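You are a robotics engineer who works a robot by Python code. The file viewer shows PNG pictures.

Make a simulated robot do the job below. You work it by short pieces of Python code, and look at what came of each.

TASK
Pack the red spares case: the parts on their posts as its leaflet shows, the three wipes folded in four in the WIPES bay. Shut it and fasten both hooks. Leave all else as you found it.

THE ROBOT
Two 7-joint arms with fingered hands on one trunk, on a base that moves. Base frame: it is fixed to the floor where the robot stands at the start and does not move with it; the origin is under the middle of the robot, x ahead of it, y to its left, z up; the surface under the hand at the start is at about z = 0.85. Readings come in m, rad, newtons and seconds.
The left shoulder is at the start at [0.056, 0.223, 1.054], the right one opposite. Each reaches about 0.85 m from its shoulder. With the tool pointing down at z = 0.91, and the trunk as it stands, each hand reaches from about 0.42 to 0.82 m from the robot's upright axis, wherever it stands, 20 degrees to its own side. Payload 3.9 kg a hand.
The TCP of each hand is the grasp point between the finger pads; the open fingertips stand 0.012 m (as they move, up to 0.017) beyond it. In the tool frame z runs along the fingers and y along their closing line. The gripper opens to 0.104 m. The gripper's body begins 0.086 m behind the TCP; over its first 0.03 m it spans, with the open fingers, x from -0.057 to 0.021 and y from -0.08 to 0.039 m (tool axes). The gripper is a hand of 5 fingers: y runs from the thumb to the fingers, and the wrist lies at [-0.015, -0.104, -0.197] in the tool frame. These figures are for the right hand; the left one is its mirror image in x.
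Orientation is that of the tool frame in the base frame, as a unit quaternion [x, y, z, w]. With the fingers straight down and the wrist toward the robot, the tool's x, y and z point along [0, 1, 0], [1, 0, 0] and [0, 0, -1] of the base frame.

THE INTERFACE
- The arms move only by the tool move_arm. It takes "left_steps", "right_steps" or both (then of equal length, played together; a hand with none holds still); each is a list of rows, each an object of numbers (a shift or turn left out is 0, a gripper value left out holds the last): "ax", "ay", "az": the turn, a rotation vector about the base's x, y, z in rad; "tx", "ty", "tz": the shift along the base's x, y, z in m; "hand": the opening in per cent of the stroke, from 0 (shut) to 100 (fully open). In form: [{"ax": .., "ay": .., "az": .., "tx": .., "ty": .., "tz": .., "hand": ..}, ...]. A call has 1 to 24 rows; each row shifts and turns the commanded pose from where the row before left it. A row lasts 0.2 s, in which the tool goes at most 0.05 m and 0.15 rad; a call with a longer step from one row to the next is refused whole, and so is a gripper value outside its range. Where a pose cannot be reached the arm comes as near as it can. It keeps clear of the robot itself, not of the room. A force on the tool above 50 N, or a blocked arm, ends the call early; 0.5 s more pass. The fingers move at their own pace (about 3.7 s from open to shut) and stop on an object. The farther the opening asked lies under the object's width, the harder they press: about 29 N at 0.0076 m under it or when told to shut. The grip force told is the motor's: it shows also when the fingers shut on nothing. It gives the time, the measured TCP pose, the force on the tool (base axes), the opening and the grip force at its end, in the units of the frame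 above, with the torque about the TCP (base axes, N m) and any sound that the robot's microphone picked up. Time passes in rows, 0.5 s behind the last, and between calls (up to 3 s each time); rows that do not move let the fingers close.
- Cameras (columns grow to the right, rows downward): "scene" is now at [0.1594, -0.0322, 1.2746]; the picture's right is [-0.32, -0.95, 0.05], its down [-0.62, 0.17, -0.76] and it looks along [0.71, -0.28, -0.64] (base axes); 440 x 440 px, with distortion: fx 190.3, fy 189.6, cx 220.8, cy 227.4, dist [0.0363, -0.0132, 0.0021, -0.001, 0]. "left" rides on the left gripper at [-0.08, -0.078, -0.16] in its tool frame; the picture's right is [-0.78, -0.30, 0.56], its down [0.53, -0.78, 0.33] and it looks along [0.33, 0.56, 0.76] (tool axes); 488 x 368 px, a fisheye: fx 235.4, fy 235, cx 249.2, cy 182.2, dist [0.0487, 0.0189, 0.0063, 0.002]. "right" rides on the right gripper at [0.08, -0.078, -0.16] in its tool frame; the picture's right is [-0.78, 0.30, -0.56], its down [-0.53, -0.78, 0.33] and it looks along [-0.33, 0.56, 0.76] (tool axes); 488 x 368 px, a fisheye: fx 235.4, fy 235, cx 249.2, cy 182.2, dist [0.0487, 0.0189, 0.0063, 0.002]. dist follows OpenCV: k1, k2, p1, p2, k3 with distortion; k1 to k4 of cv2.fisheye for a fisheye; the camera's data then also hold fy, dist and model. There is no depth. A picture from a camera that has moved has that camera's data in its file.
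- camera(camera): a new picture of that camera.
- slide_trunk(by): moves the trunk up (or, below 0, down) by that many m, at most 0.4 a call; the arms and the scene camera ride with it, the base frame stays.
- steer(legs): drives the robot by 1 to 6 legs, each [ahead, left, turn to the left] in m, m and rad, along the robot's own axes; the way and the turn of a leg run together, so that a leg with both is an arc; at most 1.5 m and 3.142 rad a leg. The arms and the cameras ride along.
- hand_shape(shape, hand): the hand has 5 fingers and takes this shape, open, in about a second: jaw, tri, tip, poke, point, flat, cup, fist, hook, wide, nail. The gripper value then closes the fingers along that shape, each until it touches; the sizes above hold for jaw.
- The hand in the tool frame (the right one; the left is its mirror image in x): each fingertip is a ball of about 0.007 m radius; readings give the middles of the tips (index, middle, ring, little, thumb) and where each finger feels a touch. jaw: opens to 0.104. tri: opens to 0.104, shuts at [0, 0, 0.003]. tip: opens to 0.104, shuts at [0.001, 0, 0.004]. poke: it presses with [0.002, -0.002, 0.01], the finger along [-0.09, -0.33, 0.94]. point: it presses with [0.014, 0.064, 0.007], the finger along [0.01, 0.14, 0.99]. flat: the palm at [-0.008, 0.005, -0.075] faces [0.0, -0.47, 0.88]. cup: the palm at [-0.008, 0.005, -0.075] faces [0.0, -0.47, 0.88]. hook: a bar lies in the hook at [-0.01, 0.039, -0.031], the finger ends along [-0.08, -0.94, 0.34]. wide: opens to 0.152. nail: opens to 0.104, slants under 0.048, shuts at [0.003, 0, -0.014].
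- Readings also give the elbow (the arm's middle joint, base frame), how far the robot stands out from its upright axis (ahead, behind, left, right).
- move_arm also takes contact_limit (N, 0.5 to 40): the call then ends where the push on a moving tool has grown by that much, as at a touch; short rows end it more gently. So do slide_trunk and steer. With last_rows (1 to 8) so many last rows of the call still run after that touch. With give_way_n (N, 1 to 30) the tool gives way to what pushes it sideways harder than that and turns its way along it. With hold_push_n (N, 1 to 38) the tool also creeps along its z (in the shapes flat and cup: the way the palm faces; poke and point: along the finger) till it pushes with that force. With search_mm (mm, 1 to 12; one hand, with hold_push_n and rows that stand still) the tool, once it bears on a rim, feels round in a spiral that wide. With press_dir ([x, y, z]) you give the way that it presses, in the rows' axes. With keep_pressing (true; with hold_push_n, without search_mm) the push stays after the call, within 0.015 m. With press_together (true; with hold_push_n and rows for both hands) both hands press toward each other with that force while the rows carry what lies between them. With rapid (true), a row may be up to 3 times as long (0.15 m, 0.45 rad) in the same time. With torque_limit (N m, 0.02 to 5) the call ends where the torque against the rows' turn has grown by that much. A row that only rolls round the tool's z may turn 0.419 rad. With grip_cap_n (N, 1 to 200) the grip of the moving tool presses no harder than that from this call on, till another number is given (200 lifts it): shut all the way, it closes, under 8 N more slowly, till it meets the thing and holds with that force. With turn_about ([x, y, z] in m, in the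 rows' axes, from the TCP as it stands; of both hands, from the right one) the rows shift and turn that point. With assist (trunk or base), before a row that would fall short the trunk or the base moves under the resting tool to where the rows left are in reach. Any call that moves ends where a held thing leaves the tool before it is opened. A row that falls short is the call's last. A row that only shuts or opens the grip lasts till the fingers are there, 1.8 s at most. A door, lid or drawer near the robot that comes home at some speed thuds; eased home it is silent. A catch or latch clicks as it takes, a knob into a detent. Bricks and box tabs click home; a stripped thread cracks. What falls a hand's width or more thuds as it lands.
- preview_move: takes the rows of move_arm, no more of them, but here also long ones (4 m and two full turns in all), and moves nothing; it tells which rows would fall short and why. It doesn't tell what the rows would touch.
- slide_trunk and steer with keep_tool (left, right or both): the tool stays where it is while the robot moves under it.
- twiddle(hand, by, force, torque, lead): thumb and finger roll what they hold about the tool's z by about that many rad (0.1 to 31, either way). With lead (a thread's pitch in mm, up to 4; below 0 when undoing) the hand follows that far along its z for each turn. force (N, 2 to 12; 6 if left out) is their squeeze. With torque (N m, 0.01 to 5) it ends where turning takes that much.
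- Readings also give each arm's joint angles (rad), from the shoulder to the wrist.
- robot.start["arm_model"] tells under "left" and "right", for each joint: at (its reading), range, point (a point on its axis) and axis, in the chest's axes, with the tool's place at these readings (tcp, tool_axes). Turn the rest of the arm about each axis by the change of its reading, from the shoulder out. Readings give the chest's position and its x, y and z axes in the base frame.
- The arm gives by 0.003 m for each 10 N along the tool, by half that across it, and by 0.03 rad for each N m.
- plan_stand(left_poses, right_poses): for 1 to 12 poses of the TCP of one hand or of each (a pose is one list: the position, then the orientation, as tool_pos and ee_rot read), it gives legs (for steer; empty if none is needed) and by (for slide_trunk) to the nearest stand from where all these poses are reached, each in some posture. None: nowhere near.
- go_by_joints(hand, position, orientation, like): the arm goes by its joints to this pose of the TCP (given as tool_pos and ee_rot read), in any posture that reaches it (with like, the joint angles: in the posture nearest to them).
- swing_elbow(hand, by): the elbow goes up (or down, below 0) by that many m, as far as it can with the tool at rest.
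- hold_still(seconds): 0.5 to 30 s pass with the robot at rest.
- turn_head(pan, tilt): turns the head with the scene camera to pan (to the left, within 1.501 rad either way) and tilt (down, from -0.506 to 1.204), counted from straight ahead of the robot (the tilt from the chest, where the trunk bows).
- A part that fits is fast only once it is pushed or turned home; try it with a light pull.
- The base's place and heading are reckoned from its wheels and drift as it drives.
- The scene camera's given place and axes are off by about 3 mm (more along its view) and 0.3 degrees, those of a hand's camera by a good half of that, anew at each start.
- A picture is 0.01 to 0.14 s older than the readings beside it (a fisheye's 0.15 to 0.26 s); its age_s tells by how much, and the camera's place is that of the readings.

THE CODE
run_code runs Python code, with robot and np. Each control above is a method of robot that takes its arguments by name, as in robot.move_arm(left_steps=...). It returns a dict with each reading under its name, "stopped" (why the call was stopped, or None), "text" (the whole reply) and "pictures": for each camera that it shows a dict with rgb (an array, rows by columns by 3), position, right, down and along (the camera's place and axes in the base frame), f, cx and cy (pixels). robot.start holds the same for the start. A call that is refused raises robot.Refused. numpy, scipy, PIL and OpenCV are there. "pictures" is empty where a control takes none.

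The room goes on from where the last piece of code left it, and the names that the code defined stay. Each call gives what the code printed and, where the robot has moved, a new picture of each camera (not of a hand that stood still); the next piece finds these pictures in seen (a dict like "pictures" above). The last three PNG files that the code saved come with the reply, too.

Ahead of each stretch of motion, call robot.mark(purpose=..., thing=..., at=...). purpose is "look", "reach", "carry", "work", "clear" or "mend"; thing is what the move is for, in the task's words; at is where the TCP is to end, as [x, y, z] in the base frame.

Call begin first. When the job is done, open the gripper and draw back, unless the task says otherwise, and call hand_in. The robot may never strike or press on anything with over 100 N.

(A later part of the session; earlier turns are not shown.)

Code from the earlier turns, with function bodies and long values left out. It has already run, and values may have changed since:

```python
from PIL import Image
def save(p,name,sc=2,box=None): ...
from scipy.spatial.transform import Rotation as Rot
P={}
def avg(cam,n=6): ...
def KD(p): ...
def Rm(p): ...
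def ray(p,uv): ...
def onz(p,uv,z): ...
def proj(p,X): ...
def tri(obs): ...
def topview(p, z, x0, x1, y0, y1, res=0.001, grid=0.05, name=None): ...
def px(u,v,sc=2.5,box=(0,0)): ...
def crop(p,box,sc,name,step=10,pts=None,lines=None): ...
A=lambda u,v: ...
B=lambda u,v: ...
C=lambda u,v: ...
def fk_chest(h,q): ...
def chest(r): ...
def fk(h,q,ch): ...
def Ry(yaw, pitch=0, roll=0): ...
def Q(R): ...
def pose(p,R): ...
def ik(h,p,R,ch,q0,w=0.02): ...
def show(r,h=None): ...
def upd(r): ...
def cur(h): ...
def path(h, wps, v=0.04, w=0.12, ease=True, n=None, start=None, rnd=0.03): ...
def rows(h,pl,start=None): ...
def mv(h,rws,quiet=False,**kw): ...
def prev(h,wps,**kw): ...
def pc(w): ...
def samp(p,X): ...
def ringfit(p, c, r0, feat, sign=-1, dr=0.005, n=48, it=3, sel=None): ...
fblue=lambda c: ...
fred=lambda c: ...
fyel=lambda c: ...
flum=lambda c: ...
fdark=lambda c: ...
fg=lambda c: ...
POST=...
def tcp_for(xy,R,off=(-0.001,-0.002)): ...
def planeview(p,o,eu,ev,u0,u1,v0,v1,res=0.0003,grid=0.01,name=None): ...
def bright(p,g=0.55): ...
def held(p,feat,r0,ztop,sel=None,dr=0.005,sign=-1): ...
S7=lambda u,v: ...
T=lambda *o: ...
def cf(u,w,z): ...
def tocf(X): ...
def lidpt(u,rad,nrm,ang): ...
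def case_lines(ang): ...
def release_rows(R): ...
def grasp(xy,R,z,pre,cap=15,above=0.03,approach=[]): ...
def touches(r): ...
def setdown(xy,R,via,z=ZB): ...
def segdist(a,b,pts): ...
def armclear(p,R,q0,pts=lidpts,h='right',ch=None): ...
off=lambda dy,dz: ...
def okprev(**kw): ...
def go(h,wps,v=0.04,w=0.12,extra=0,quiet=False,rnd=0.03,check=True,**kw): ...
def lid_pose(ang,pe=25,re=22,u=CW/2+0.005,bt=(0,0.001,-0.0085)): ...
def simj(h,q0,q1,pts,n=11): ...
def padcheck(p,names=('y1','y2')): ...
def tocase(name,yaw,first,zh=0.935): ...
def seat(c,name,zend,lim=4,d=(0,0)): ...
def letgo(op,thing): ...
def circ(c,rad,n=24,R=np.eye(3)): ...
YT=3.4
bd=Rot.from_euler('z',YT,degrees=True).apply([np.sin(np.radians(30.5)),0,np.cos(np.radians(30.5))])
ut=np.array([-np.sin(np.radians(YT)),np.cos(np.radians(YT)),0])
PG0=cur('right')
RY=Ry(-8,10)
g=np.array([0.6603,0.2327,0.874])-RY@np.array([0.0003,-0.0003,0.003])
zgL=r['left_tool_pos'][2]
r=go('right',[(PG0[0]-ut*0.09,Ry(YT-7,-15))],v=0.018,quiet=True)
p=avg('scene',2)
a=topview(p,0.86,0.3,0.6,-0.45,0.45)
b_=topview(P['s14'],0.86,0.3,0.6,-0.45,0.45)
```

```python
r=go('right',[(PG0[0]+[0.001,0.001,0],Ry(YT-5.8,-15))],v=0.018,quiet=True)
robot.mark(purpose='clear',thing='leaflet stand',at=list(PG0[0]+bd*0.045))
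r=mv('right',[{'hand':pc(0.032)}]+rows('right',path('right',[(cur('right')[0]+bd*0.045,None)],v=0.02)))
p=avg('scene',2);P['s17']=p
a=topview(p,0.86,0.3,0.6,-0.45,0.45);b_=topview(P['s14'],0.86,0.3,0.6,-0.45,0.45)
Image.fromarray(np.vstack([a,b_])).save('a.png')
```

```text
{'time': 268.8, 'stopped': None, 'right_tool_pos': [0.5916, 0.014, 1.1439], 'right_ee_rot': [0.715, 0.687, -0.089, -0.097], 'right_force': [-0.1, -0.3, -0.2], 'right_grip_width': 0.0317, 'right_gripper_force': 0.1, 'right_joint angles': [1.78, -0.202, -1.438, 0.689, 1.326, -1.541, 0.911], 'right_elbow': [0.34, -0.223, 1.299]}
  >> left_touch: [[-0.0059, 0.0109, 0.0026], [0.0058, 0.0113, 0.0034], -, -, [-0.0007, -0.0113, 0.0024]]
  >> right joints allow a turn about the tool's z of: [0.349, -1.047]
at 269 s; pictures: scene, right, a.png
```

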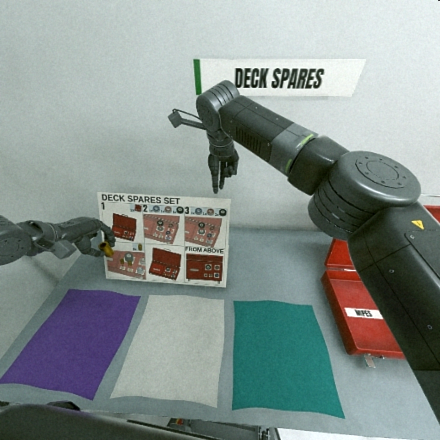

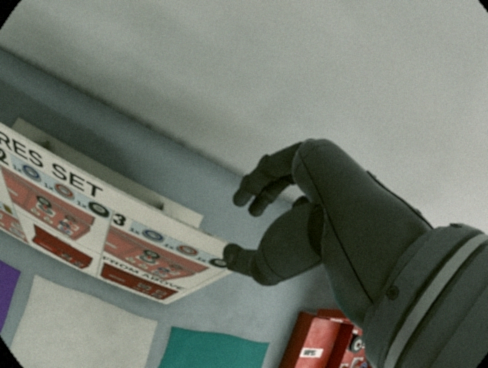

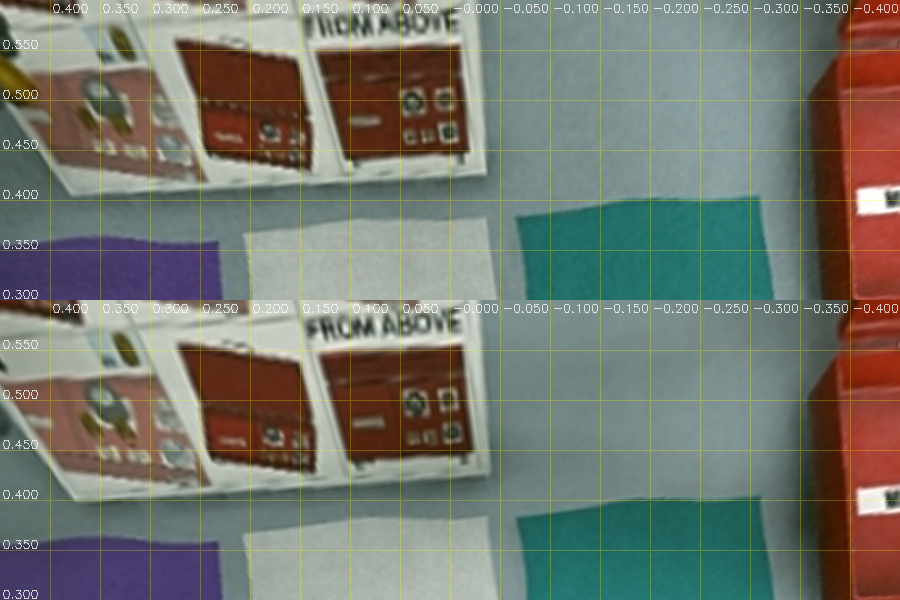

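```python
robot.mark(purpose='clear',thing='leaflet stand',at=[0.39,-0.40,1.11])
r=go('right',[((0.575,-0.02,1.175),Ry(0,-8)),((0.47,-0.22,1.15),Ry(0)),((0.40,-0.40,1.10),Ry(0))])
c2,Rc2=chest(r);base=np.array(r['robot x, y, heading']);print(base,c2)
for bx,by in ((-0.15,-0.42),(-0.15,-0.36),(-0.17,-0.30)):
    ch=(c2+[bx-base[0],by-base[1],0],Rc2)
    for yaw in (-30,-45):
        q,e,er,mar=ik('left',np.array([0.356,-0.593,0.884]),Ry(yaw,10),ch,[1.0,0.1,-1.0,1.2,0.5,-1.2,0.8]);print(bx,by,yaw,q,round(e,4),fk('left',q,ch)[2][3])
```

```text
{'time': 272.7, 'stopped': None, 'right_tool_pos': [0.4007, -0.4008, 1.0991], 'right_ee_rot': [0.708, 0.706, 0.001, 0.001], 'right_force': [0.0, -0.5, 0.0], 'right_grip_width': 0.0317, 'right_gripper_force': 0.1, 'right_joint angles': [1.703, 1.443, -1.459, 2.295, 1.248, -1.307, 0.88], 'right_elbow': [0.085, -0.627, 1.244]}
  >> left_touch: [[-0.0062, 0.0108, 0.0033], [0.0062, 0.0122, 0.0031], -, -, [-0.0002, -0.011, 0.0028]]
  >> right joints allow a turn about the tool's z of: [2.094, -3.665]
[ 0.0208 -0.0814 -0.015 ] [-0.0083 -0.0798  1.2335]
-0.15 -0.42 -30 [ 0.9059 -0.0581 -1.2232  1.3003  0.2669 -1.0705  0.7871] 0.0 [ 0.1219 -0.2355  1.0357]
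-0.15 -0.42 -45 [ 0.9415 -0.0005 -1.2209  1.2799  0.5293 -0.9068  0.4586] 0.0 [ 0.1304 -0.2168  1.0441]
-0.15 -0.36 -30 [ 0.9471 -0.2471 -1.2449  1.0581  0.2432 -1.0129  0.8114] 0.0 [ 0.1182 -0.2361  1.054 ]
-0.15 -0.36 -45 [ 0.9716 -0.1893 -1.2292  1.0542  0.4987 -0.8619  0.462 ] 0.0 [ 0.1272 -0.2179  1.0576]
-0.17 -0.3 -30 [ 1.1593 -0.3814 -1.5686  0.7704  0.4996 -0.7781  1.0068] 0.0142 [ 0.1121 -0.2182  1.113 ]
-0.17 -0.3 -45 [ 1.1833 -0.3814 -1.5641  0.6805  0.802  -0.6085  0.5671] 0.0075 [ 0.115  -0.2182  1.1196]
at 273 s; pictures: scene, right
```

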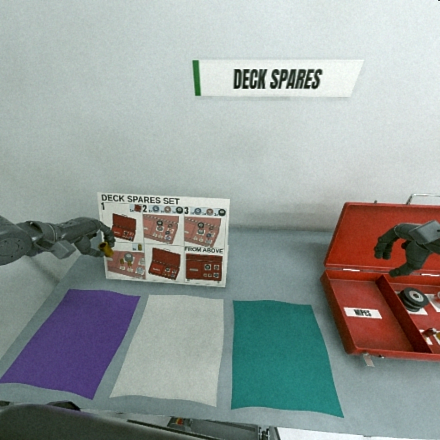

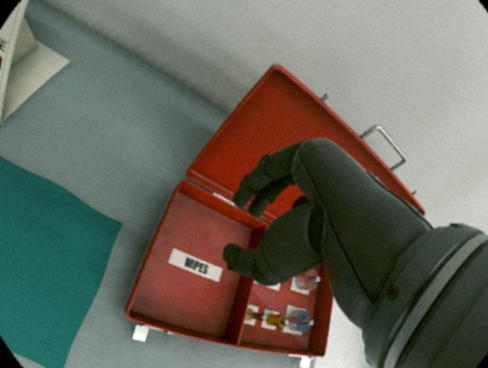

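```python
robot.mark(purpose='carry',thing='yellow sleeve',at=[0.356,-0.593,0.884])
r=upd(robot.steer(legs=[[-0.175,-0.295,0.0]]));show(r)
print(r['robot x, y, heading'],r['chest position'])
r=upd(robot.turn_head(pan=0.0,tilt=0.75))
P['s18']=avg('scene',5);P['r35']=avg('right',3)
save(P['s18'],'a.png',2.5)
print(ringfit(P['s18'],(*POST['y1'],0.8575),0.0125,lambda c:-c[:,2],dr=0.008))
topview(P['s18'],0.8575,0.25,0.6,-0.82,-0.34,res=0.0005,grid=0.02,name='b.png');
```

```text
{'time': 275.5, 'stopped': None, 'left_tool_pos': [0.2204, 0.0013, 1.0413], 'left_ee_rot': [0.756, 0.649, 0.058, 0.066], 'left_force': [-0.2, 0.2, -1.0], 'left_grip_width': 0.0173, 'left_gripper_force': 11.5, 'left_joint angles': [-0.272, 1.051, 0.553, 2.285, 1.073, -1.267, 0.284], 'left_elbow': [-0.163, 0.139, 1.081], 'right_tool_pos': [0.2137, -0.6995, 1.0992], 'right_ee_rot': [0.713, 0.702, 0.001, 0.001], 'right_force': [0.0, -0.5, -0.1], 'right_grip_width': 0.0317, 'right_gripper_force': 0.2, 'right_joint angles': [1.703, 1.443, -1.459, 2.295, 1.248, -1.307, 0.88], 'right_elbow': [-0.104, -0.921, 1.244]}
  >> left_touch: [[-0.0055, 0.0106, 0.0033], [0.0066, 0.0119, 0.004], -, -, [-0.001, -0.0108, 0.0036]]
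[-0.1683, -0.3715, -0.029] [-0.1912, -0.3733, 1.2335]
(array([ 0.3545, -0.602 ,  0.8575]), np.float64(0.013256734672114839), np.float64(0.0005524325197130073))
at 277 s; pictures: scene, right, left, a.png, b.png
```

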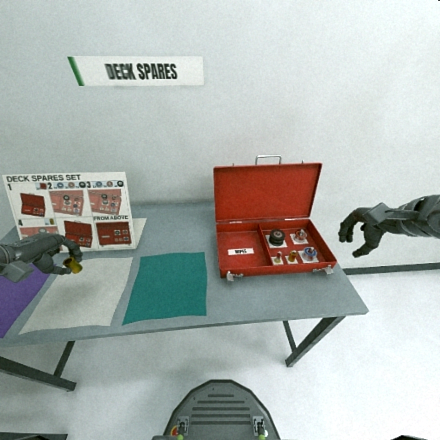

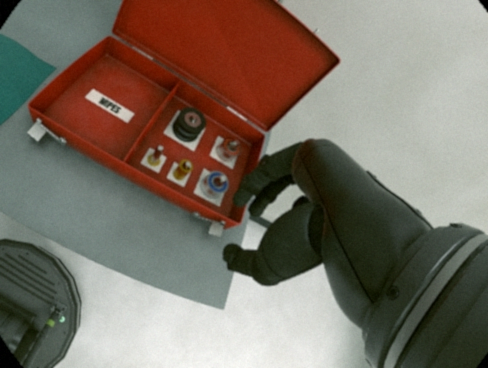

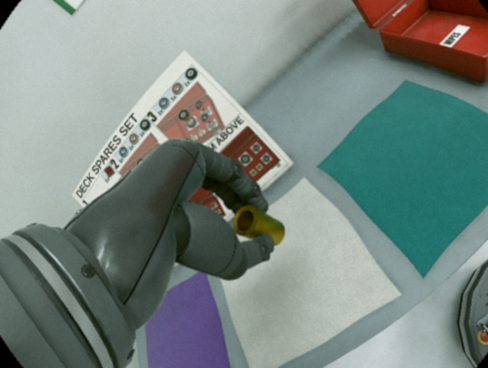

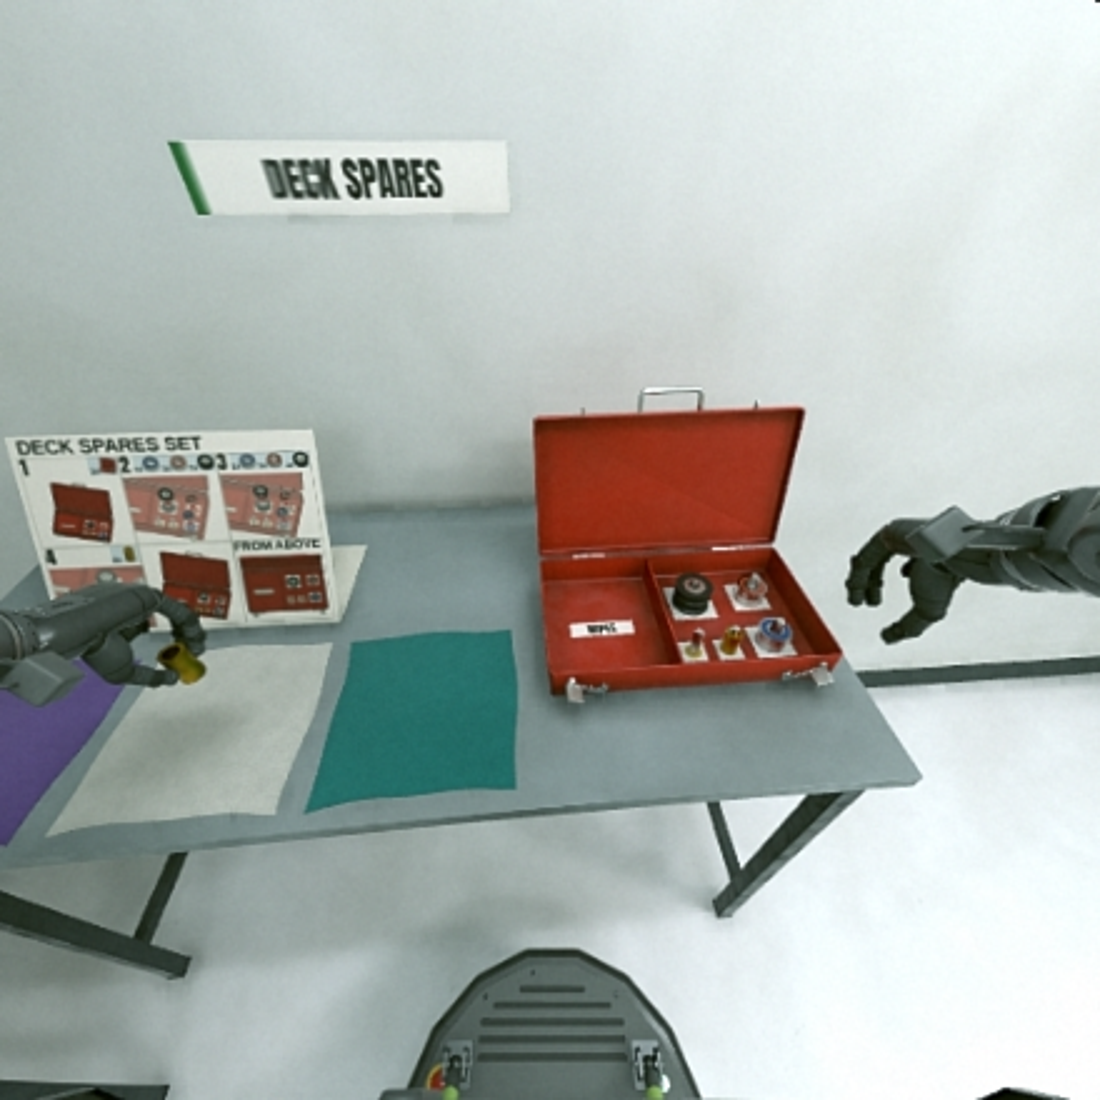

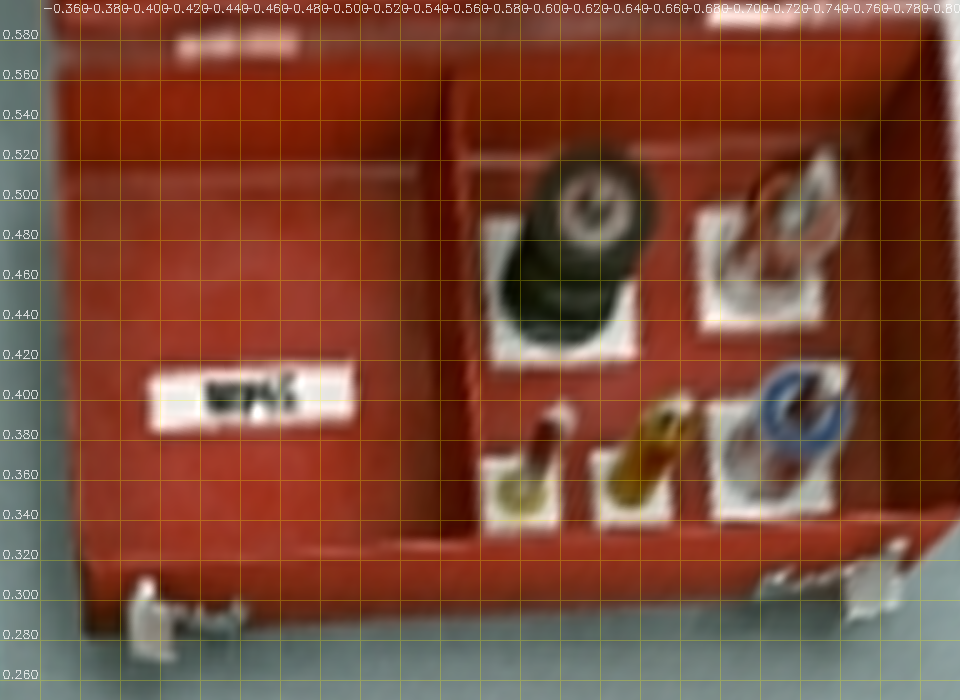

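```python
cy=ringfit(P['r35'],(0.352,-0.601,0.8575),0.0125,lambda c:-c[:,2],dr=0.005);print(cy)
RP=Ry(-32,10)
tgt=np.array([*cy[0][:2],0.942])-RP@np.array([0.0003,-0.0003,0.003])
wp=[((0.30,-0.25,1.02),Ry(-20,10)),((0.345,-0.54,0.985),RP),(tgt+[0,0,0.02],RP),(tgt,RP)]
r=go('left',wp,extra=1)
p=avg('left',4);P['l7']=p;P['r36']=avg('right',4)
tp,tR=cur('left')
ct=ringfit(p,(*cy[0][:2],tp[2]+0.8925-zgL),0.0078,fyel,sign=1,dr=0.004)[0];print(ct)
cl=ringfit(p,(*cy[0][:2],0.8575),0.0125,lambda c:-c[:,2],dr=0.005,sel=lambda a:not(-20<(a+180)%360-180<60));print(cl)
_=crop(bright(p,0.7),(200,170,320,280),8,'a.png',lines=[circ(ct,0.0125),circ(ct-[0,0,0.04],0.0125),circ(cl[0],0.0125)])
_=crop(P['r36'],(110,90,210,190),9,'b.png',lines=[circ(ct,0.0125),circ(ct-[0,0,0.04],0.0125),circ(cl[0],0.0125)],pts=[(*cl[0][:2],0.906)])
```

```text
(array([ 0.3506, -0.5998,  0.8575]), np.float64(0.012519963379246853), np.float64(0.0004815749500701738))
{'time': 281.5, 'stopped': None, 'left_tool_pos': [0.3516, -0.6003, 0.9447], 'left_ee_rot': [0.871, 0.483, 0.042, 0.077], 'left_force': [-0.1, 0.0, -1.0], 'left_grip_width': 0.0173, 'left_gripper_force': 11.8, 'left_joint angles': [1.162, -0.14, -1.375, 1.213, 0.487, -1.072, 0.897], 'left_elbow': [0.15, -0.223, 1.108]}
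  >> left_touch: [[-0.006, 0.0104, 0.0037], [0.0064, 0.0114, 0.0037], -, -, [-0.0002, -0.0112, 0.0032]]
  >> left joints allow a turn about the tool's z of: [1.396, -0.698]
[ 0.348  -0.6001  0.9599]
(array([ 0.3494, -0.6017,  0.8575]), np.float64(0.012602638407414374), np.float64(0.00011546124566519638))
at 282 s; pictures: scene, left, a.png, b.png
```

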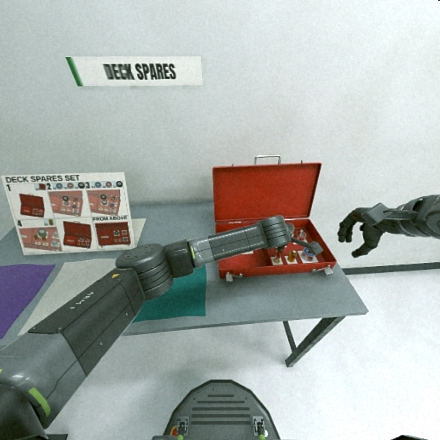

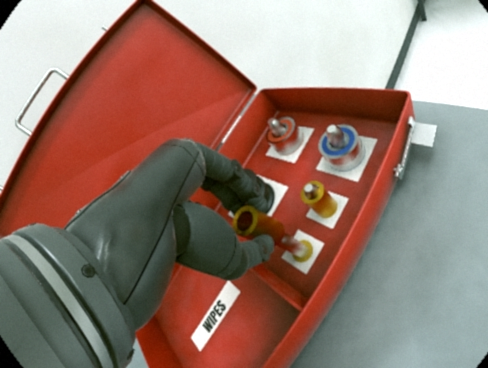

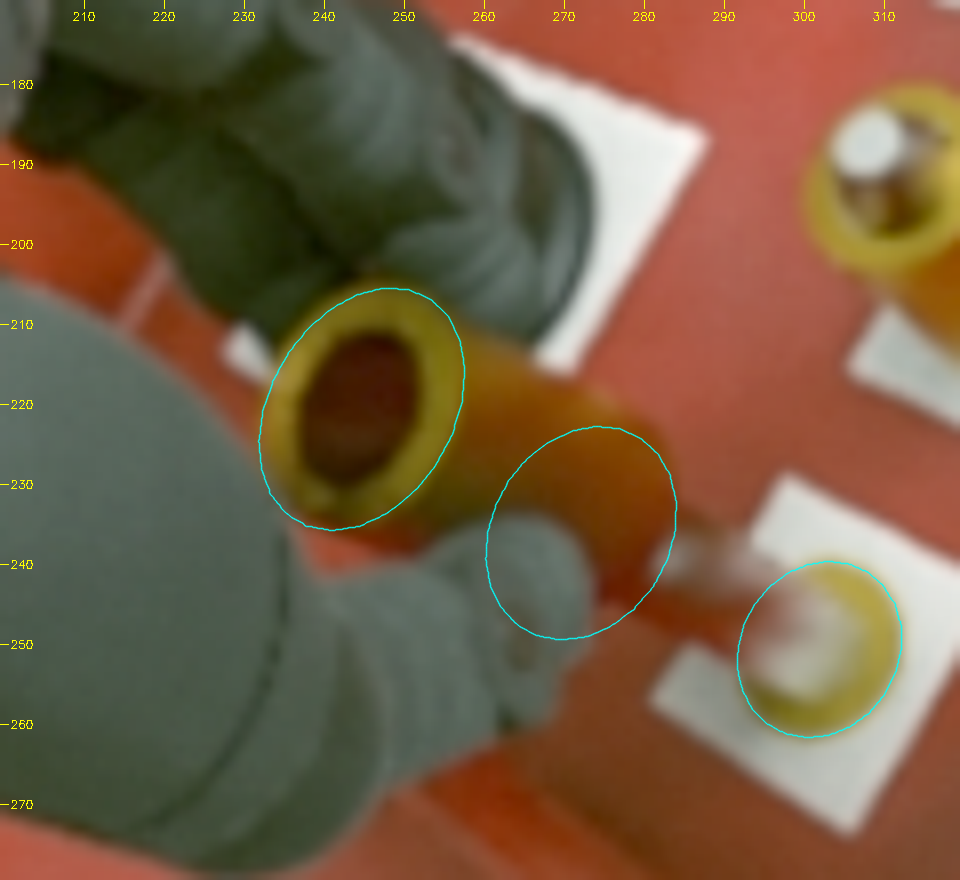

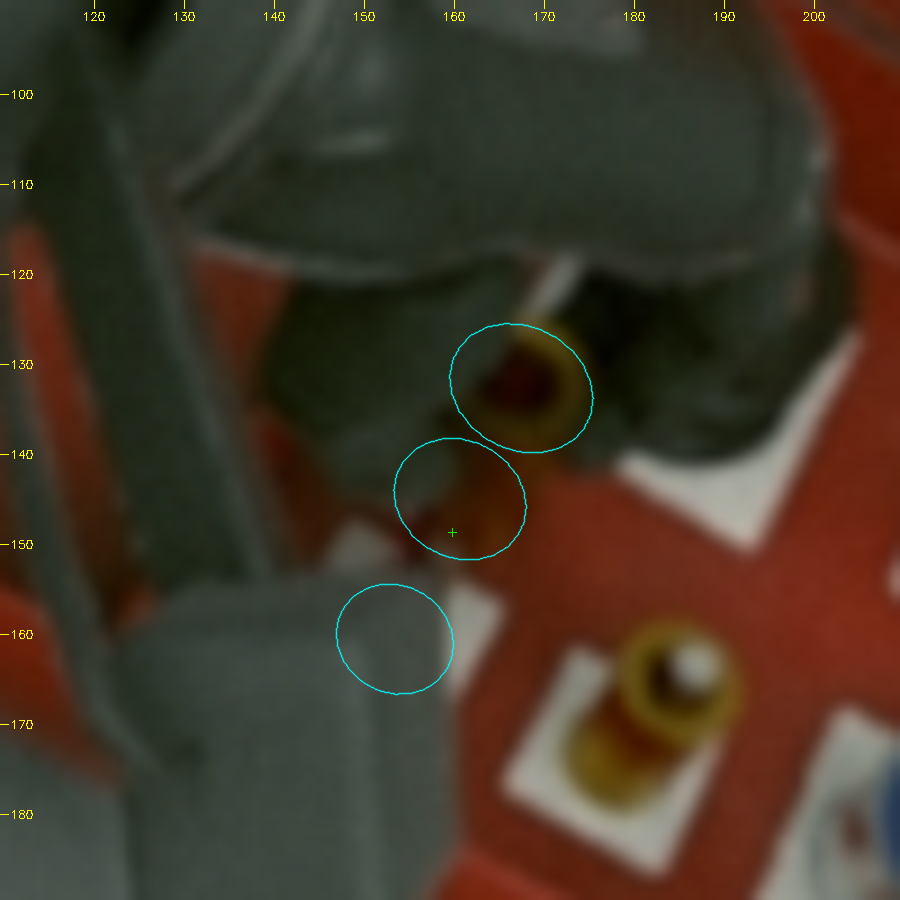

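```python
tp,tR=cur('left')
dR=Ry(-32,7)@Ry(-32,10).T;a=Rot.from_matrix(dR).as_rotvec()
dz=tp[2]-(zgL+0.0058);n=int(np.ceil(dz/0.005))
rw=[dict(tx=0.0006,ty=-0.0011,tz=-dz/n,ax=float(a[0]),ay=float(a[1]),az=float(a[2]))]+[{'tz':-dz/n}]*(n-1)
r=mv('left',rw,contact_limit=4)
```

```text
{'time': 284.5, 'stopped': None, 'left_tool_pos': [0.3524, -0.6015, 0.8845], 'left_ee_rot': [0.873, 0.483, 0.031, 0.053], 'left_force': [-2.3, 0.4, 0.1], 'left_grip_width': 0.0176, 'left_gripper_force': 11.9, 'left_joint angles': [1.171, -0.18, -1.538, 1.054, 0.56, -0.932, 0.951], 'left_elbow': [0.147, -0.237, 1.108]}
  >> left_touch: [[-0.0052, 0.0106, 0.0031], [0.005, 0.0102, 0.0036], -, -, [-0.0016, -0.0124, 0.0026]]
  >> left joints allow a turn about the tool's z of: [1.047, -0.524]
at 284 s; pictures: scene, left
```

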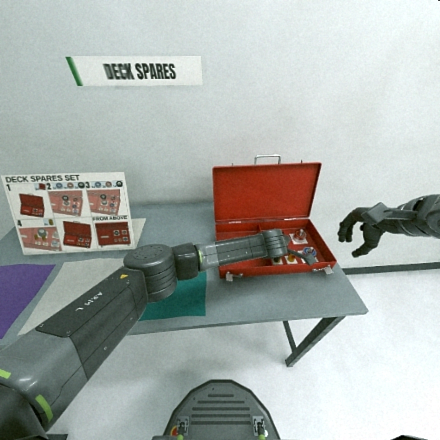

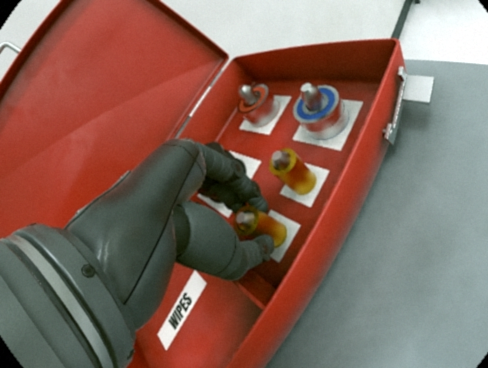

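```python
robot.mark(purpose='clear',thing='yellow sleeve',at=[0.352,-0.6,0.94])
r=mv('left',[{'hand':pc(0.035)},{'tz':0.008},{'tz':0.02},{'tz':0.03}])
p=avg('left',3);P['l8']=p
_=crop(bright(p,0.8),(220,90,400,290),5,'a.png')
topview(P['s18'],0.852,0.08,0.46,-0.40,0.0,res=0.0005,grid=0.02,name='b.png');
```

```text
{'time': 286.6, 'stopped': None, 'left_tool_pos': [0.3528, -0.601, 0.9418], 'left_ee_rot': [0.873, 0.484, 0.032, 0.053], 'left_force': [-0.2, 0.4, -0.3], 'left_grip_width': 0.0356, 'left_gripper_force': 0.1, 'left_joint angles': [1.264, -0.157, -1.491, 1.152, 0.635, -1.038, 0.935], 'left_elbow': [0.159, -0.23, 1.136]}
  >> left joints allow a turn about the tool's z of: [1.222, -0.698]
at 287 s; pictures: scene, left, a.png, b.png
```

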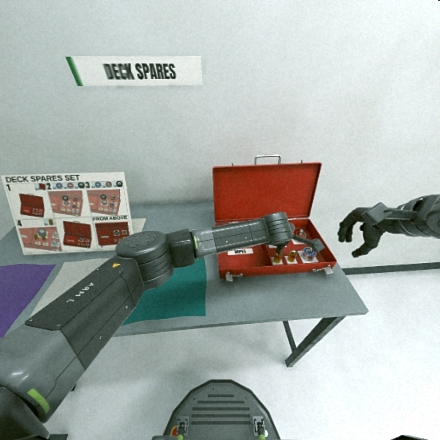

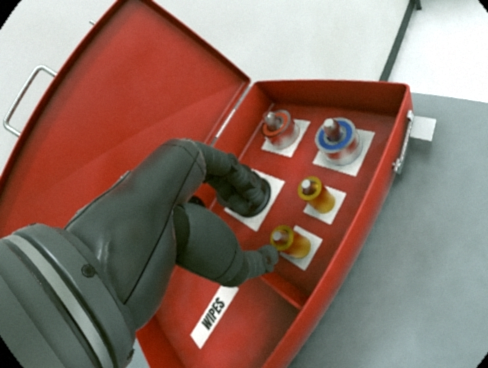

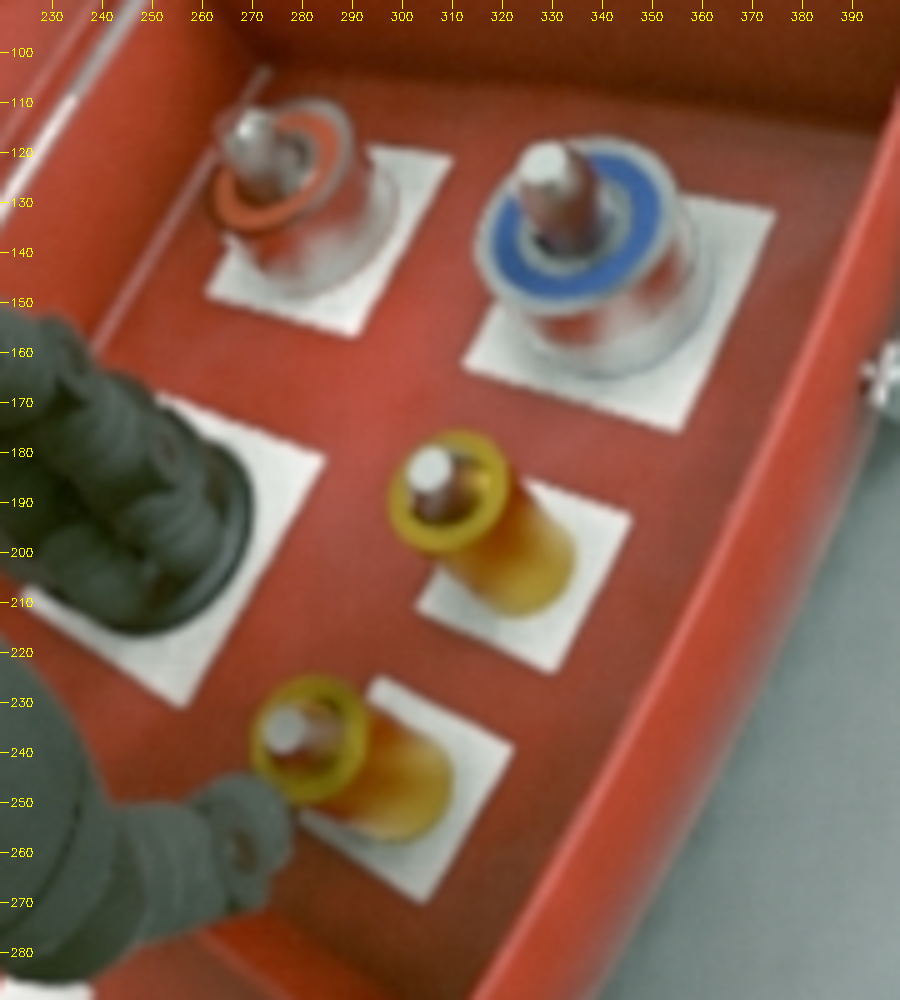

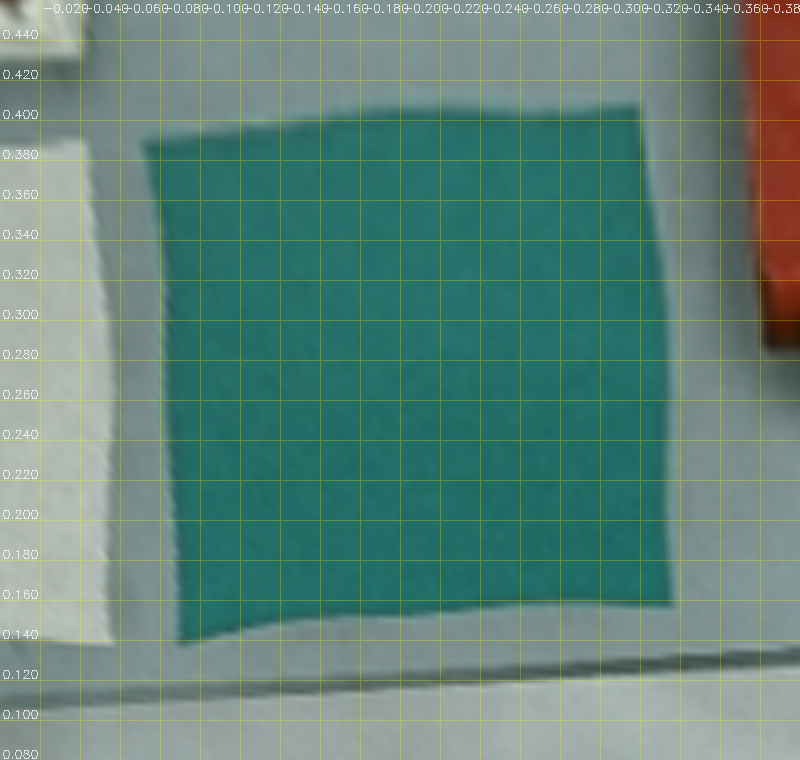

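```python
def path2(wl,wr,v=0.04,w=0.12,rnd=0.03):
    n=max(len(path('left',wl,v,w)),len(path('right',wr,v,w)))
    return rows('left',path('left',wl,v,w,n=n,rnd=rnd)),rows('right',path('right',wr,v,w,n=n,rnd=rnd))
def mv2(a,b,quiet=False,check=True,**kw):
    while a:
        pa,a,pb,b=a[:24],a[24:],b[:24],b[24:]
        if check: okprev(left_steps=pa,right_steps=pb)
        r=upd(robot.move_arm(left_steps=pa,right_steps=pb,**kw))
        if r['stopped']: break
    if not quiet: show(r)
    return r
def go2(wl,wr,v=0.04,w=0.12,rnd=0.03,extra=0,**kw):
    a,b=path2(wl,wr,v,w,rnd);return mv2(a+[{'tx':0}]*extra,b+[{'tx':0}]*extra,**kw)
def fold1_pts(NL,NR,FL,FR,din=0.024,dside=0.021,yw=25):
    NL,NR,FL,FR=map(np.array,(NL,NR,FL,FR))
    ex=((FL-NL)+(FR-NR));ex/=np.linalg.norm(ex);ey=np.array([-ex[1],ex[0]]);a=np.degrees(np.arctan2(ex[1],ex[0]))
    return NL+ex*din-ey*dside,NR+ex*din+ey*dside,a-yw,a+yw,ex,ey
TC=dict(NL=(0.134,-0.090),NR=(0.153,-0.336),FL=(0.385,-0.071),FR=(0.404,-0.319))
pL,pR,yL,yR,ex,ey=fold1_pts(**TC);print(pL,pR,yL,yR)
robot.mark(purpose='reach',thing='teal wipe',at=[*pR,0.862])
OP=0.034
wl=[((0.33,-0.50,0.985),Ry(-30,4),pc(OP)),((0.22,-0.19,0.96),Ry(yL,1.3)),((*pL,0.92),Ry(yL,1.3)),((*pL,0.895),None)]
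wr=[((0.22,-0.66,1.07),None,pc(OP)),((0.20,-0.50,0.97),Ry(yR*0.7,1.3)),((*pR,0.92),Ry(yR,1.3)),((*pR,0.895),None)]
a,b=path2(wl,wr);print(len(a),robot.preview_move(left_steps=a,right_steps=b)['text'])
```

```text
[ 0.1594 -0.1092] [ 0.1754 -0.3133] -20.898161312329158 29.101838687670842
16 every row is in reach
left fingertips at the last pose, as now bent (base frame): [[0.179, -0.127, 0.891], [0.185, -0.11, 0.891], [0.161, -0.083, 0.949], [0.164, -0.073, 0.956], [0.136, -0.101, 0.891]]
right fingertips at the last pose, as now bent (base frame): [[0.189, -0.293, 0.892], [0.198, -0.309, 0.892], [0.179, -0.338, 0.952], [0.183, -0.348, 0.957], [0.154, -0.324, 0.892]]
at 287 s; pictures: scene
```

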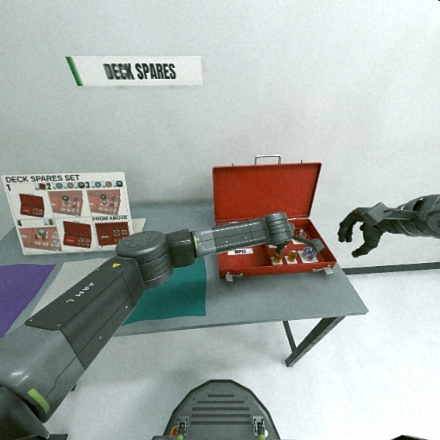

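```python
def handpts(p,R,h):
    m=1 if h=='right' else -1
    L=[(0.08,-0.078,-0.165,0.03),(0.04,-0.075,-0.15,0.015),(-0.015,-0.104,-0.197,0.055),(-0.015,-0.06,-0.13,0.04),(-0.015,0.0,-0.09,0.04),(0,0.03,-0.03,0.02),(0,-0.035,-0.05,0.022),(0,0,0,0.015)]
    return np.array([np.r_[p+R@[m*x,y,z],rr] for x,y,z,rr in L])
def gap(a,b):
    pl,Rl=cur('left');pr,Rr=cur('right');g=[]
    for ra,rb in zip(a,b):
        pl=pl+[ra.get(k,0) for k in ('tx','ty','tz')];Rl=Rot.from_rotvec([ra.get(k,0) for k in ('ax','ay','az')]).as_matrix()@Rl
        pr=pr+[rb.get(k,0) for k in ('tx','ty','tz')];Rr=Rot.from_rotvec([rb.get(k,0) for k in ('ax','ay','az')]).as_matrix()@Rr
        A_,B_=handpts(pl,Rl,'left'),handpts(pr,Rr,'right')
        g.append((np.linalg.norm(A_[:,None,:3]-B_[None,:,:3],axis=2)-A_[:,None,3]-B_[None,:,3]).min())
    return np.round(g,3)
g_=gap(a,b);print(g_);assert g_.min()>0.02
r=mv2(a+[{'tx':0}],b+[{'tx':0}])
P['l9']=avg('left',3);P['r37']=avg('right',3)
a1=topview(P['l9'],0.852,0.08,0.46,-0.40,0.0,res=0.0007,grid=0.02);a2=topview(P['r37'],0.852,0.08,0.46,-0.40,0.0,res=0.0007,grid=0.02)
Image.fromarray(np.hstack([a1,a2])).save('a.png')
```

```text
[0.041 0.045 0.045 0.045 0.04  0.04  0.043 0.05  0.054 0.057 0.062 0.064 0.063 0.066 0.069 0.069]
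{'time': 291.0, 'stopped': None, 'left_tool_pos': [0.16, -0.1096, 0.8942], 'left_ee_rot': [0.823, 0.568, 0.004, 0.011], 'left_force': [-0.2, 0.3, -0.4], 'left_grip_width': 0.0356, 'left_gripper_force': 0.0, 'left_joint angles': [0.965, 1.484, -1.567, 2.391, 0.473, -0.745, 1.014], 'left_elbow': [-0.096, 0.173, 1.206], 'right_tool_pos': [0.1737, -0.3122, 0.8958], 'right_ee_rot': [0.505, 0.863, 0.008, 0.005], 'right_force': [-0.1, -0.7, 0.0], 'right_grip_width': 0.0346, 'right_gripper_force': 0.1, 'right_joint angles': [1.237, 0.279, -1.758, 2.077, 0.489, -1.349, 1.41], 'right_elbow': [0.143, -0.676, 1.123]}
  >> left joints allow a turn about the tool's z of: [0.349, -1.92]
  >> right joints allow a turn about the tool's z of: [1.745, -1.047]
at 291 s; pictures: scene, right, left, a.png
```

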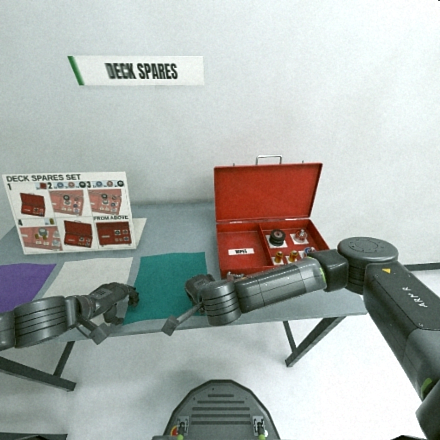

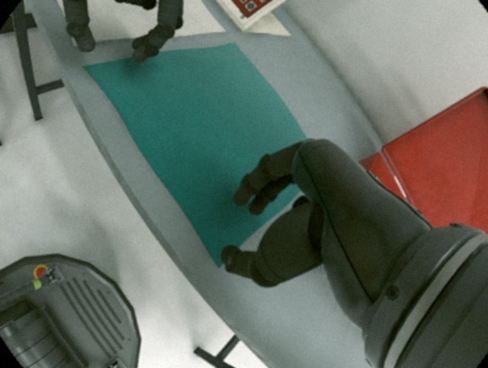

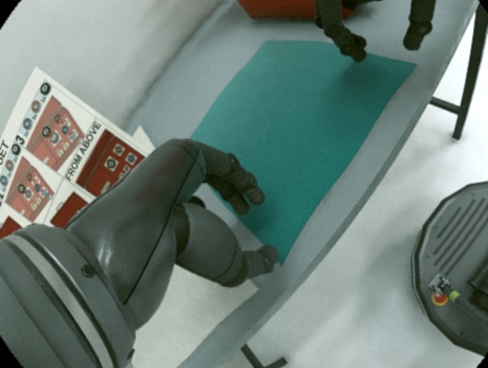

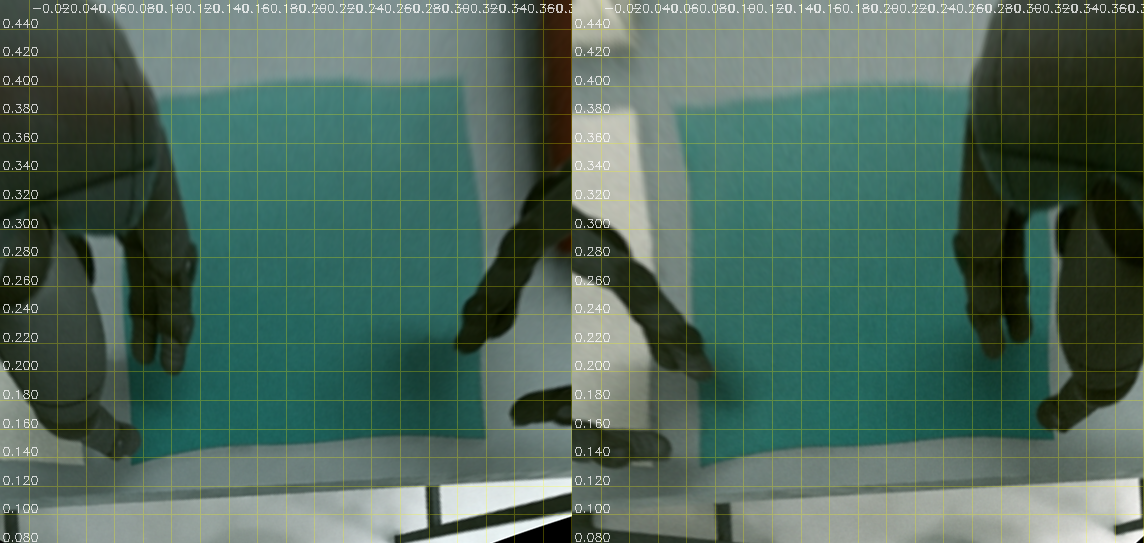

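```python
r=go2([((*pL,0.8645),None)],[((*pR,0.8645),None)],v=0.015,quiet=True,check=False)
print(r['left_force'],r['right_force'],r['left_tool_pos'],r['right_tool_pos'])
st=[{'tx':0}]*3+[{'hand':0},{'hand':0}]
r=mv2(st,st,check=False,hold_push_n=3,grip_cap_n=25)
print(r['left_fingertips'],r['right_fingertips'])
P['l10']=avg('left',2);P['r38']=avg('right',2)
a1=crop(bright(P['l10'],0.7),(180,150,340,310),3.5,None);a2=crop(bright(P['r38'],0.7),(150,150,310,310),3.5,None)
Image.fromarray(np.hstack([a1,a2])).save('a.png')
a1=crop(bright(P['l10'],0.7),(300,0,460,130),3.5,None);a2=crop(bright(P['r38'],0.7),(30,0,190,130),3.5,None)
Image.fromarray(np.hstack([a1,a2])).save('b.png')
```

```text
[-0.3, 0.2, -0.1] [0.0, -0.6, -0.1] [0.159, -0.1098, 0.8646] [0.1759, -0.3133, 0.8647]
{'time': 295.4, 'stopped': 'stopped in row 5 (left hand): the force on the tool passed its limit at 61 N (the readings are from after the stop); the commanded pose is now the measured one', 'left_tool_pos': [0.159, -0.1113, 0.8646], 'left_ee_rot': [0.823, 0.568, 0.003, 0.015], 'left_force': [-0.1, -1.3, 0.2], 'left_grip_width': 0.0, 'left_gripper_force': 24.6, 'left_joint angles': [0.892, 1.438, -1.592, 2.334, 0.339, -0.703, 1.098], 'left_elbow': [-0.087, 0.17, 1.193], 'right_tool_pos': [0.1755, -0.3113, 0.8657], 'right_ee_rot': [0.504, 0.863, 0.01, 0.005], 'right_force': [0.0, 0.4, 3.4], 'right_grip_width': 0.0, 'right_gripper_force': 25.0, 'right_joint angles': [1.176, 0.279, -1.791, 2.021, 0.414, -1.297, 1.407], 'right_elbow': [0.135, -0.676, 1.104]}
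  >> left joints allow a turn about the tool's z of: [0.349, -1.92]
  >> right joints allow a turn about the tool's z of: [1.745, -0.873]
  >> stops so far: 1, the hardest at 61 N
  >> stopped in row 5 (left hand): the force on the tool passed its limit at 61 N (the readings are from after the stop); the commanded pose is now the measured one
[[-0.0094, 0.0033, 0.0038], [0.0087, 0.001, 0.0035], [0.024, -0.0075, -0.0634], [0.0363, -0.008, -0.0675], [-0.0002, -0.0057, 0.0027]] [[0.0092, 0.0002, 0.0048], [-0.0094, -0.0005, 0.0033], [-0.025, -0.0073, -0.0632], [-0.0356, -0.0078, -0.0678], [0.0006, -0.0081, 0.0024]]
at 295 s; hardest force stop 61 N; pictures: scene, right, left, a.png, b.png
```

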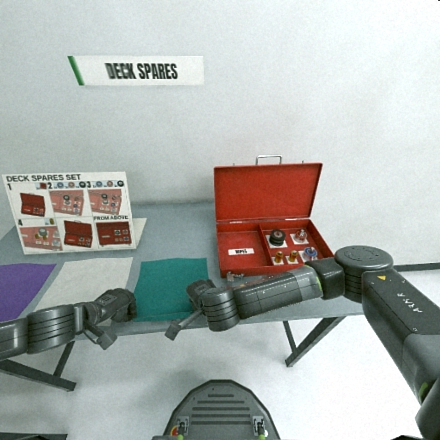

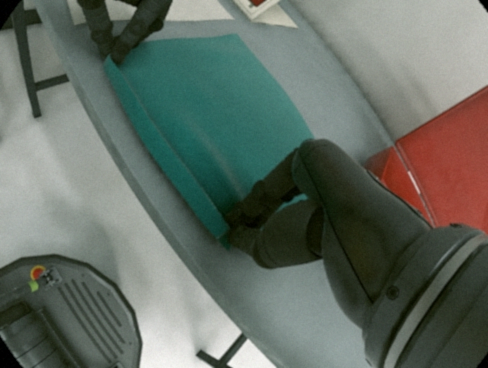

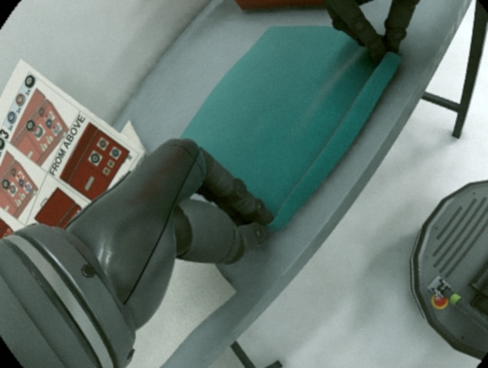

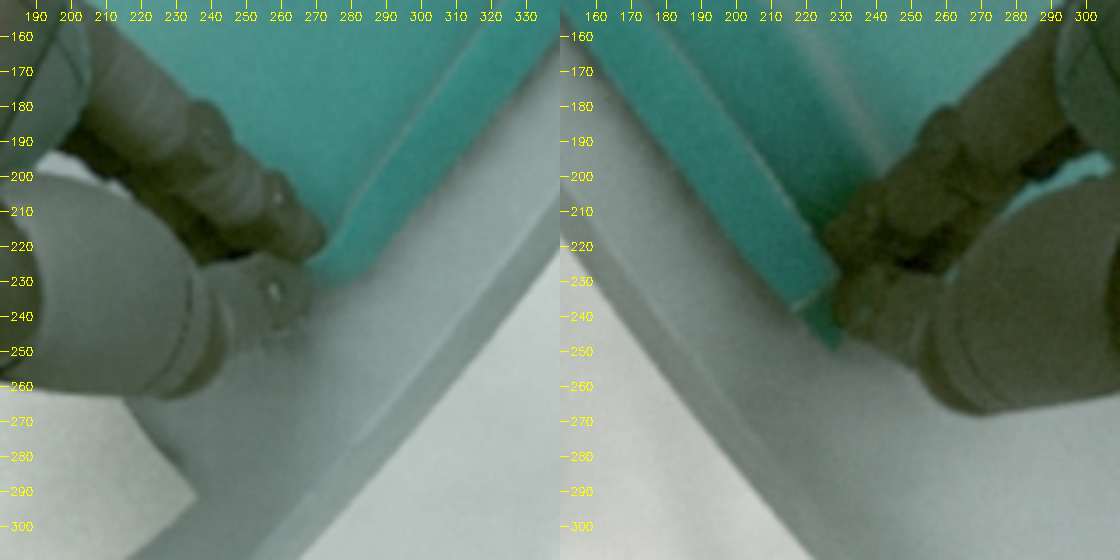

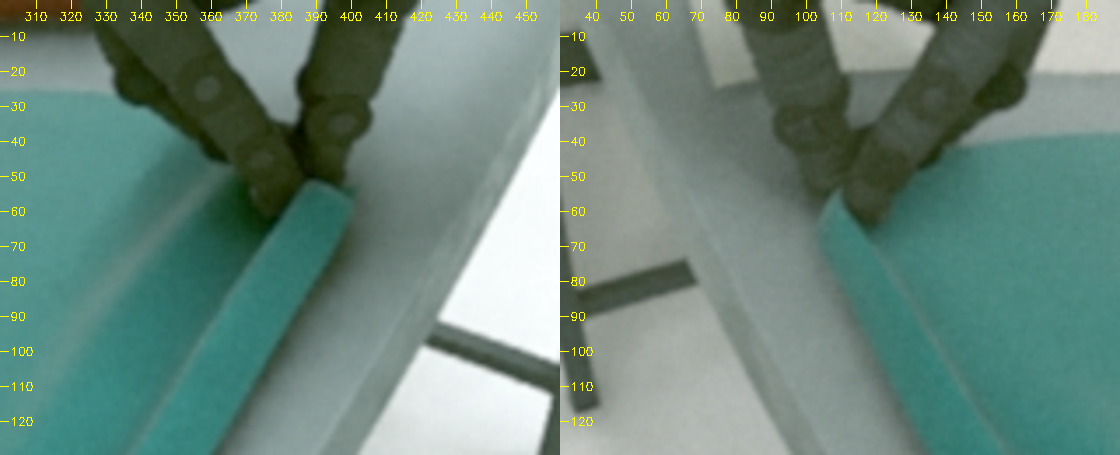

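```python
robot.mark(purpose='work',thing='teal wipe',at=[0.37,-0.30,0.868])
def d_(v,n=1,**k): return [dict(tx=float(v[0]/n),ty=float(v[1]/n),tz=float(v[2]/n),**k) for _ in range(n)]
a=d_(np.r_[-ey*0.004+ex*0.002,0.003])+d_(np.r_[ex*0.01,0.03],3);b=d_(np.r_[ey*0.004+ex*0.002,0.003])+d_(np.r_[ex*0.01,0.03],3)
r=mv2(a,b,check=False)
P['l11']=avg('left',2);P['r39']=avg('right',2);P['s19']=avg('scene',3)
Image.fromarray(np.hstack([crop(bright(P['l11'],0.7),(170,0,460,300),2.2,None),crop(bright(P['r39'],0.7),(30,0,320,300),2.2,None)])).save('a.png')
topview(P['s19'],0.852,0.08,0.46,-0.40,0.0,res=0.0005,grid=0.02,name='b.png');
```

```text
{'time': 296.7, 'stopped': None, 'left_tool_pos': [0.1713, -0.1142, 0.8978], 'left_ee_rot': [0.824, 0.567, 0.003, 0.014], 'left_force': [-0.5, 0.1, -0.3], 'left_grip_width': 0.0, 'left_gripper_force': 24.7, 'left_joint angles': [0.97, 1.456, -1.536, 2.37, 0.517, -0.757, 0.991], 'left_elbow': [-0.088, 0.171, 1.201], 'right_tool_pos': [0.1876, -0.3077, 0.8972], 'right_ee_rot': [0.504, 0.863, 0.009, 0.005], 'right_force': [0.0, -0.5, -0.3], 'right_grip_width': 0.0, 'right_gripper_force': 24.9, 'right_joint angles': [1.229, 0.276, -1.728, 2.033, 0.503, -1.326, 1.367], 'right_elbow': [0.142, -0.675, 1.121]}
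  >> left joints allow a turn about the tool's z of: [0.349, -1.92]
  >> right joints allow a turn about the tool's z of: [1.745, -0.873]
  >> stops so far: 1, the hardest at 61 N
at 297 s; pictures: scene, right, left, a.png, b.png
```

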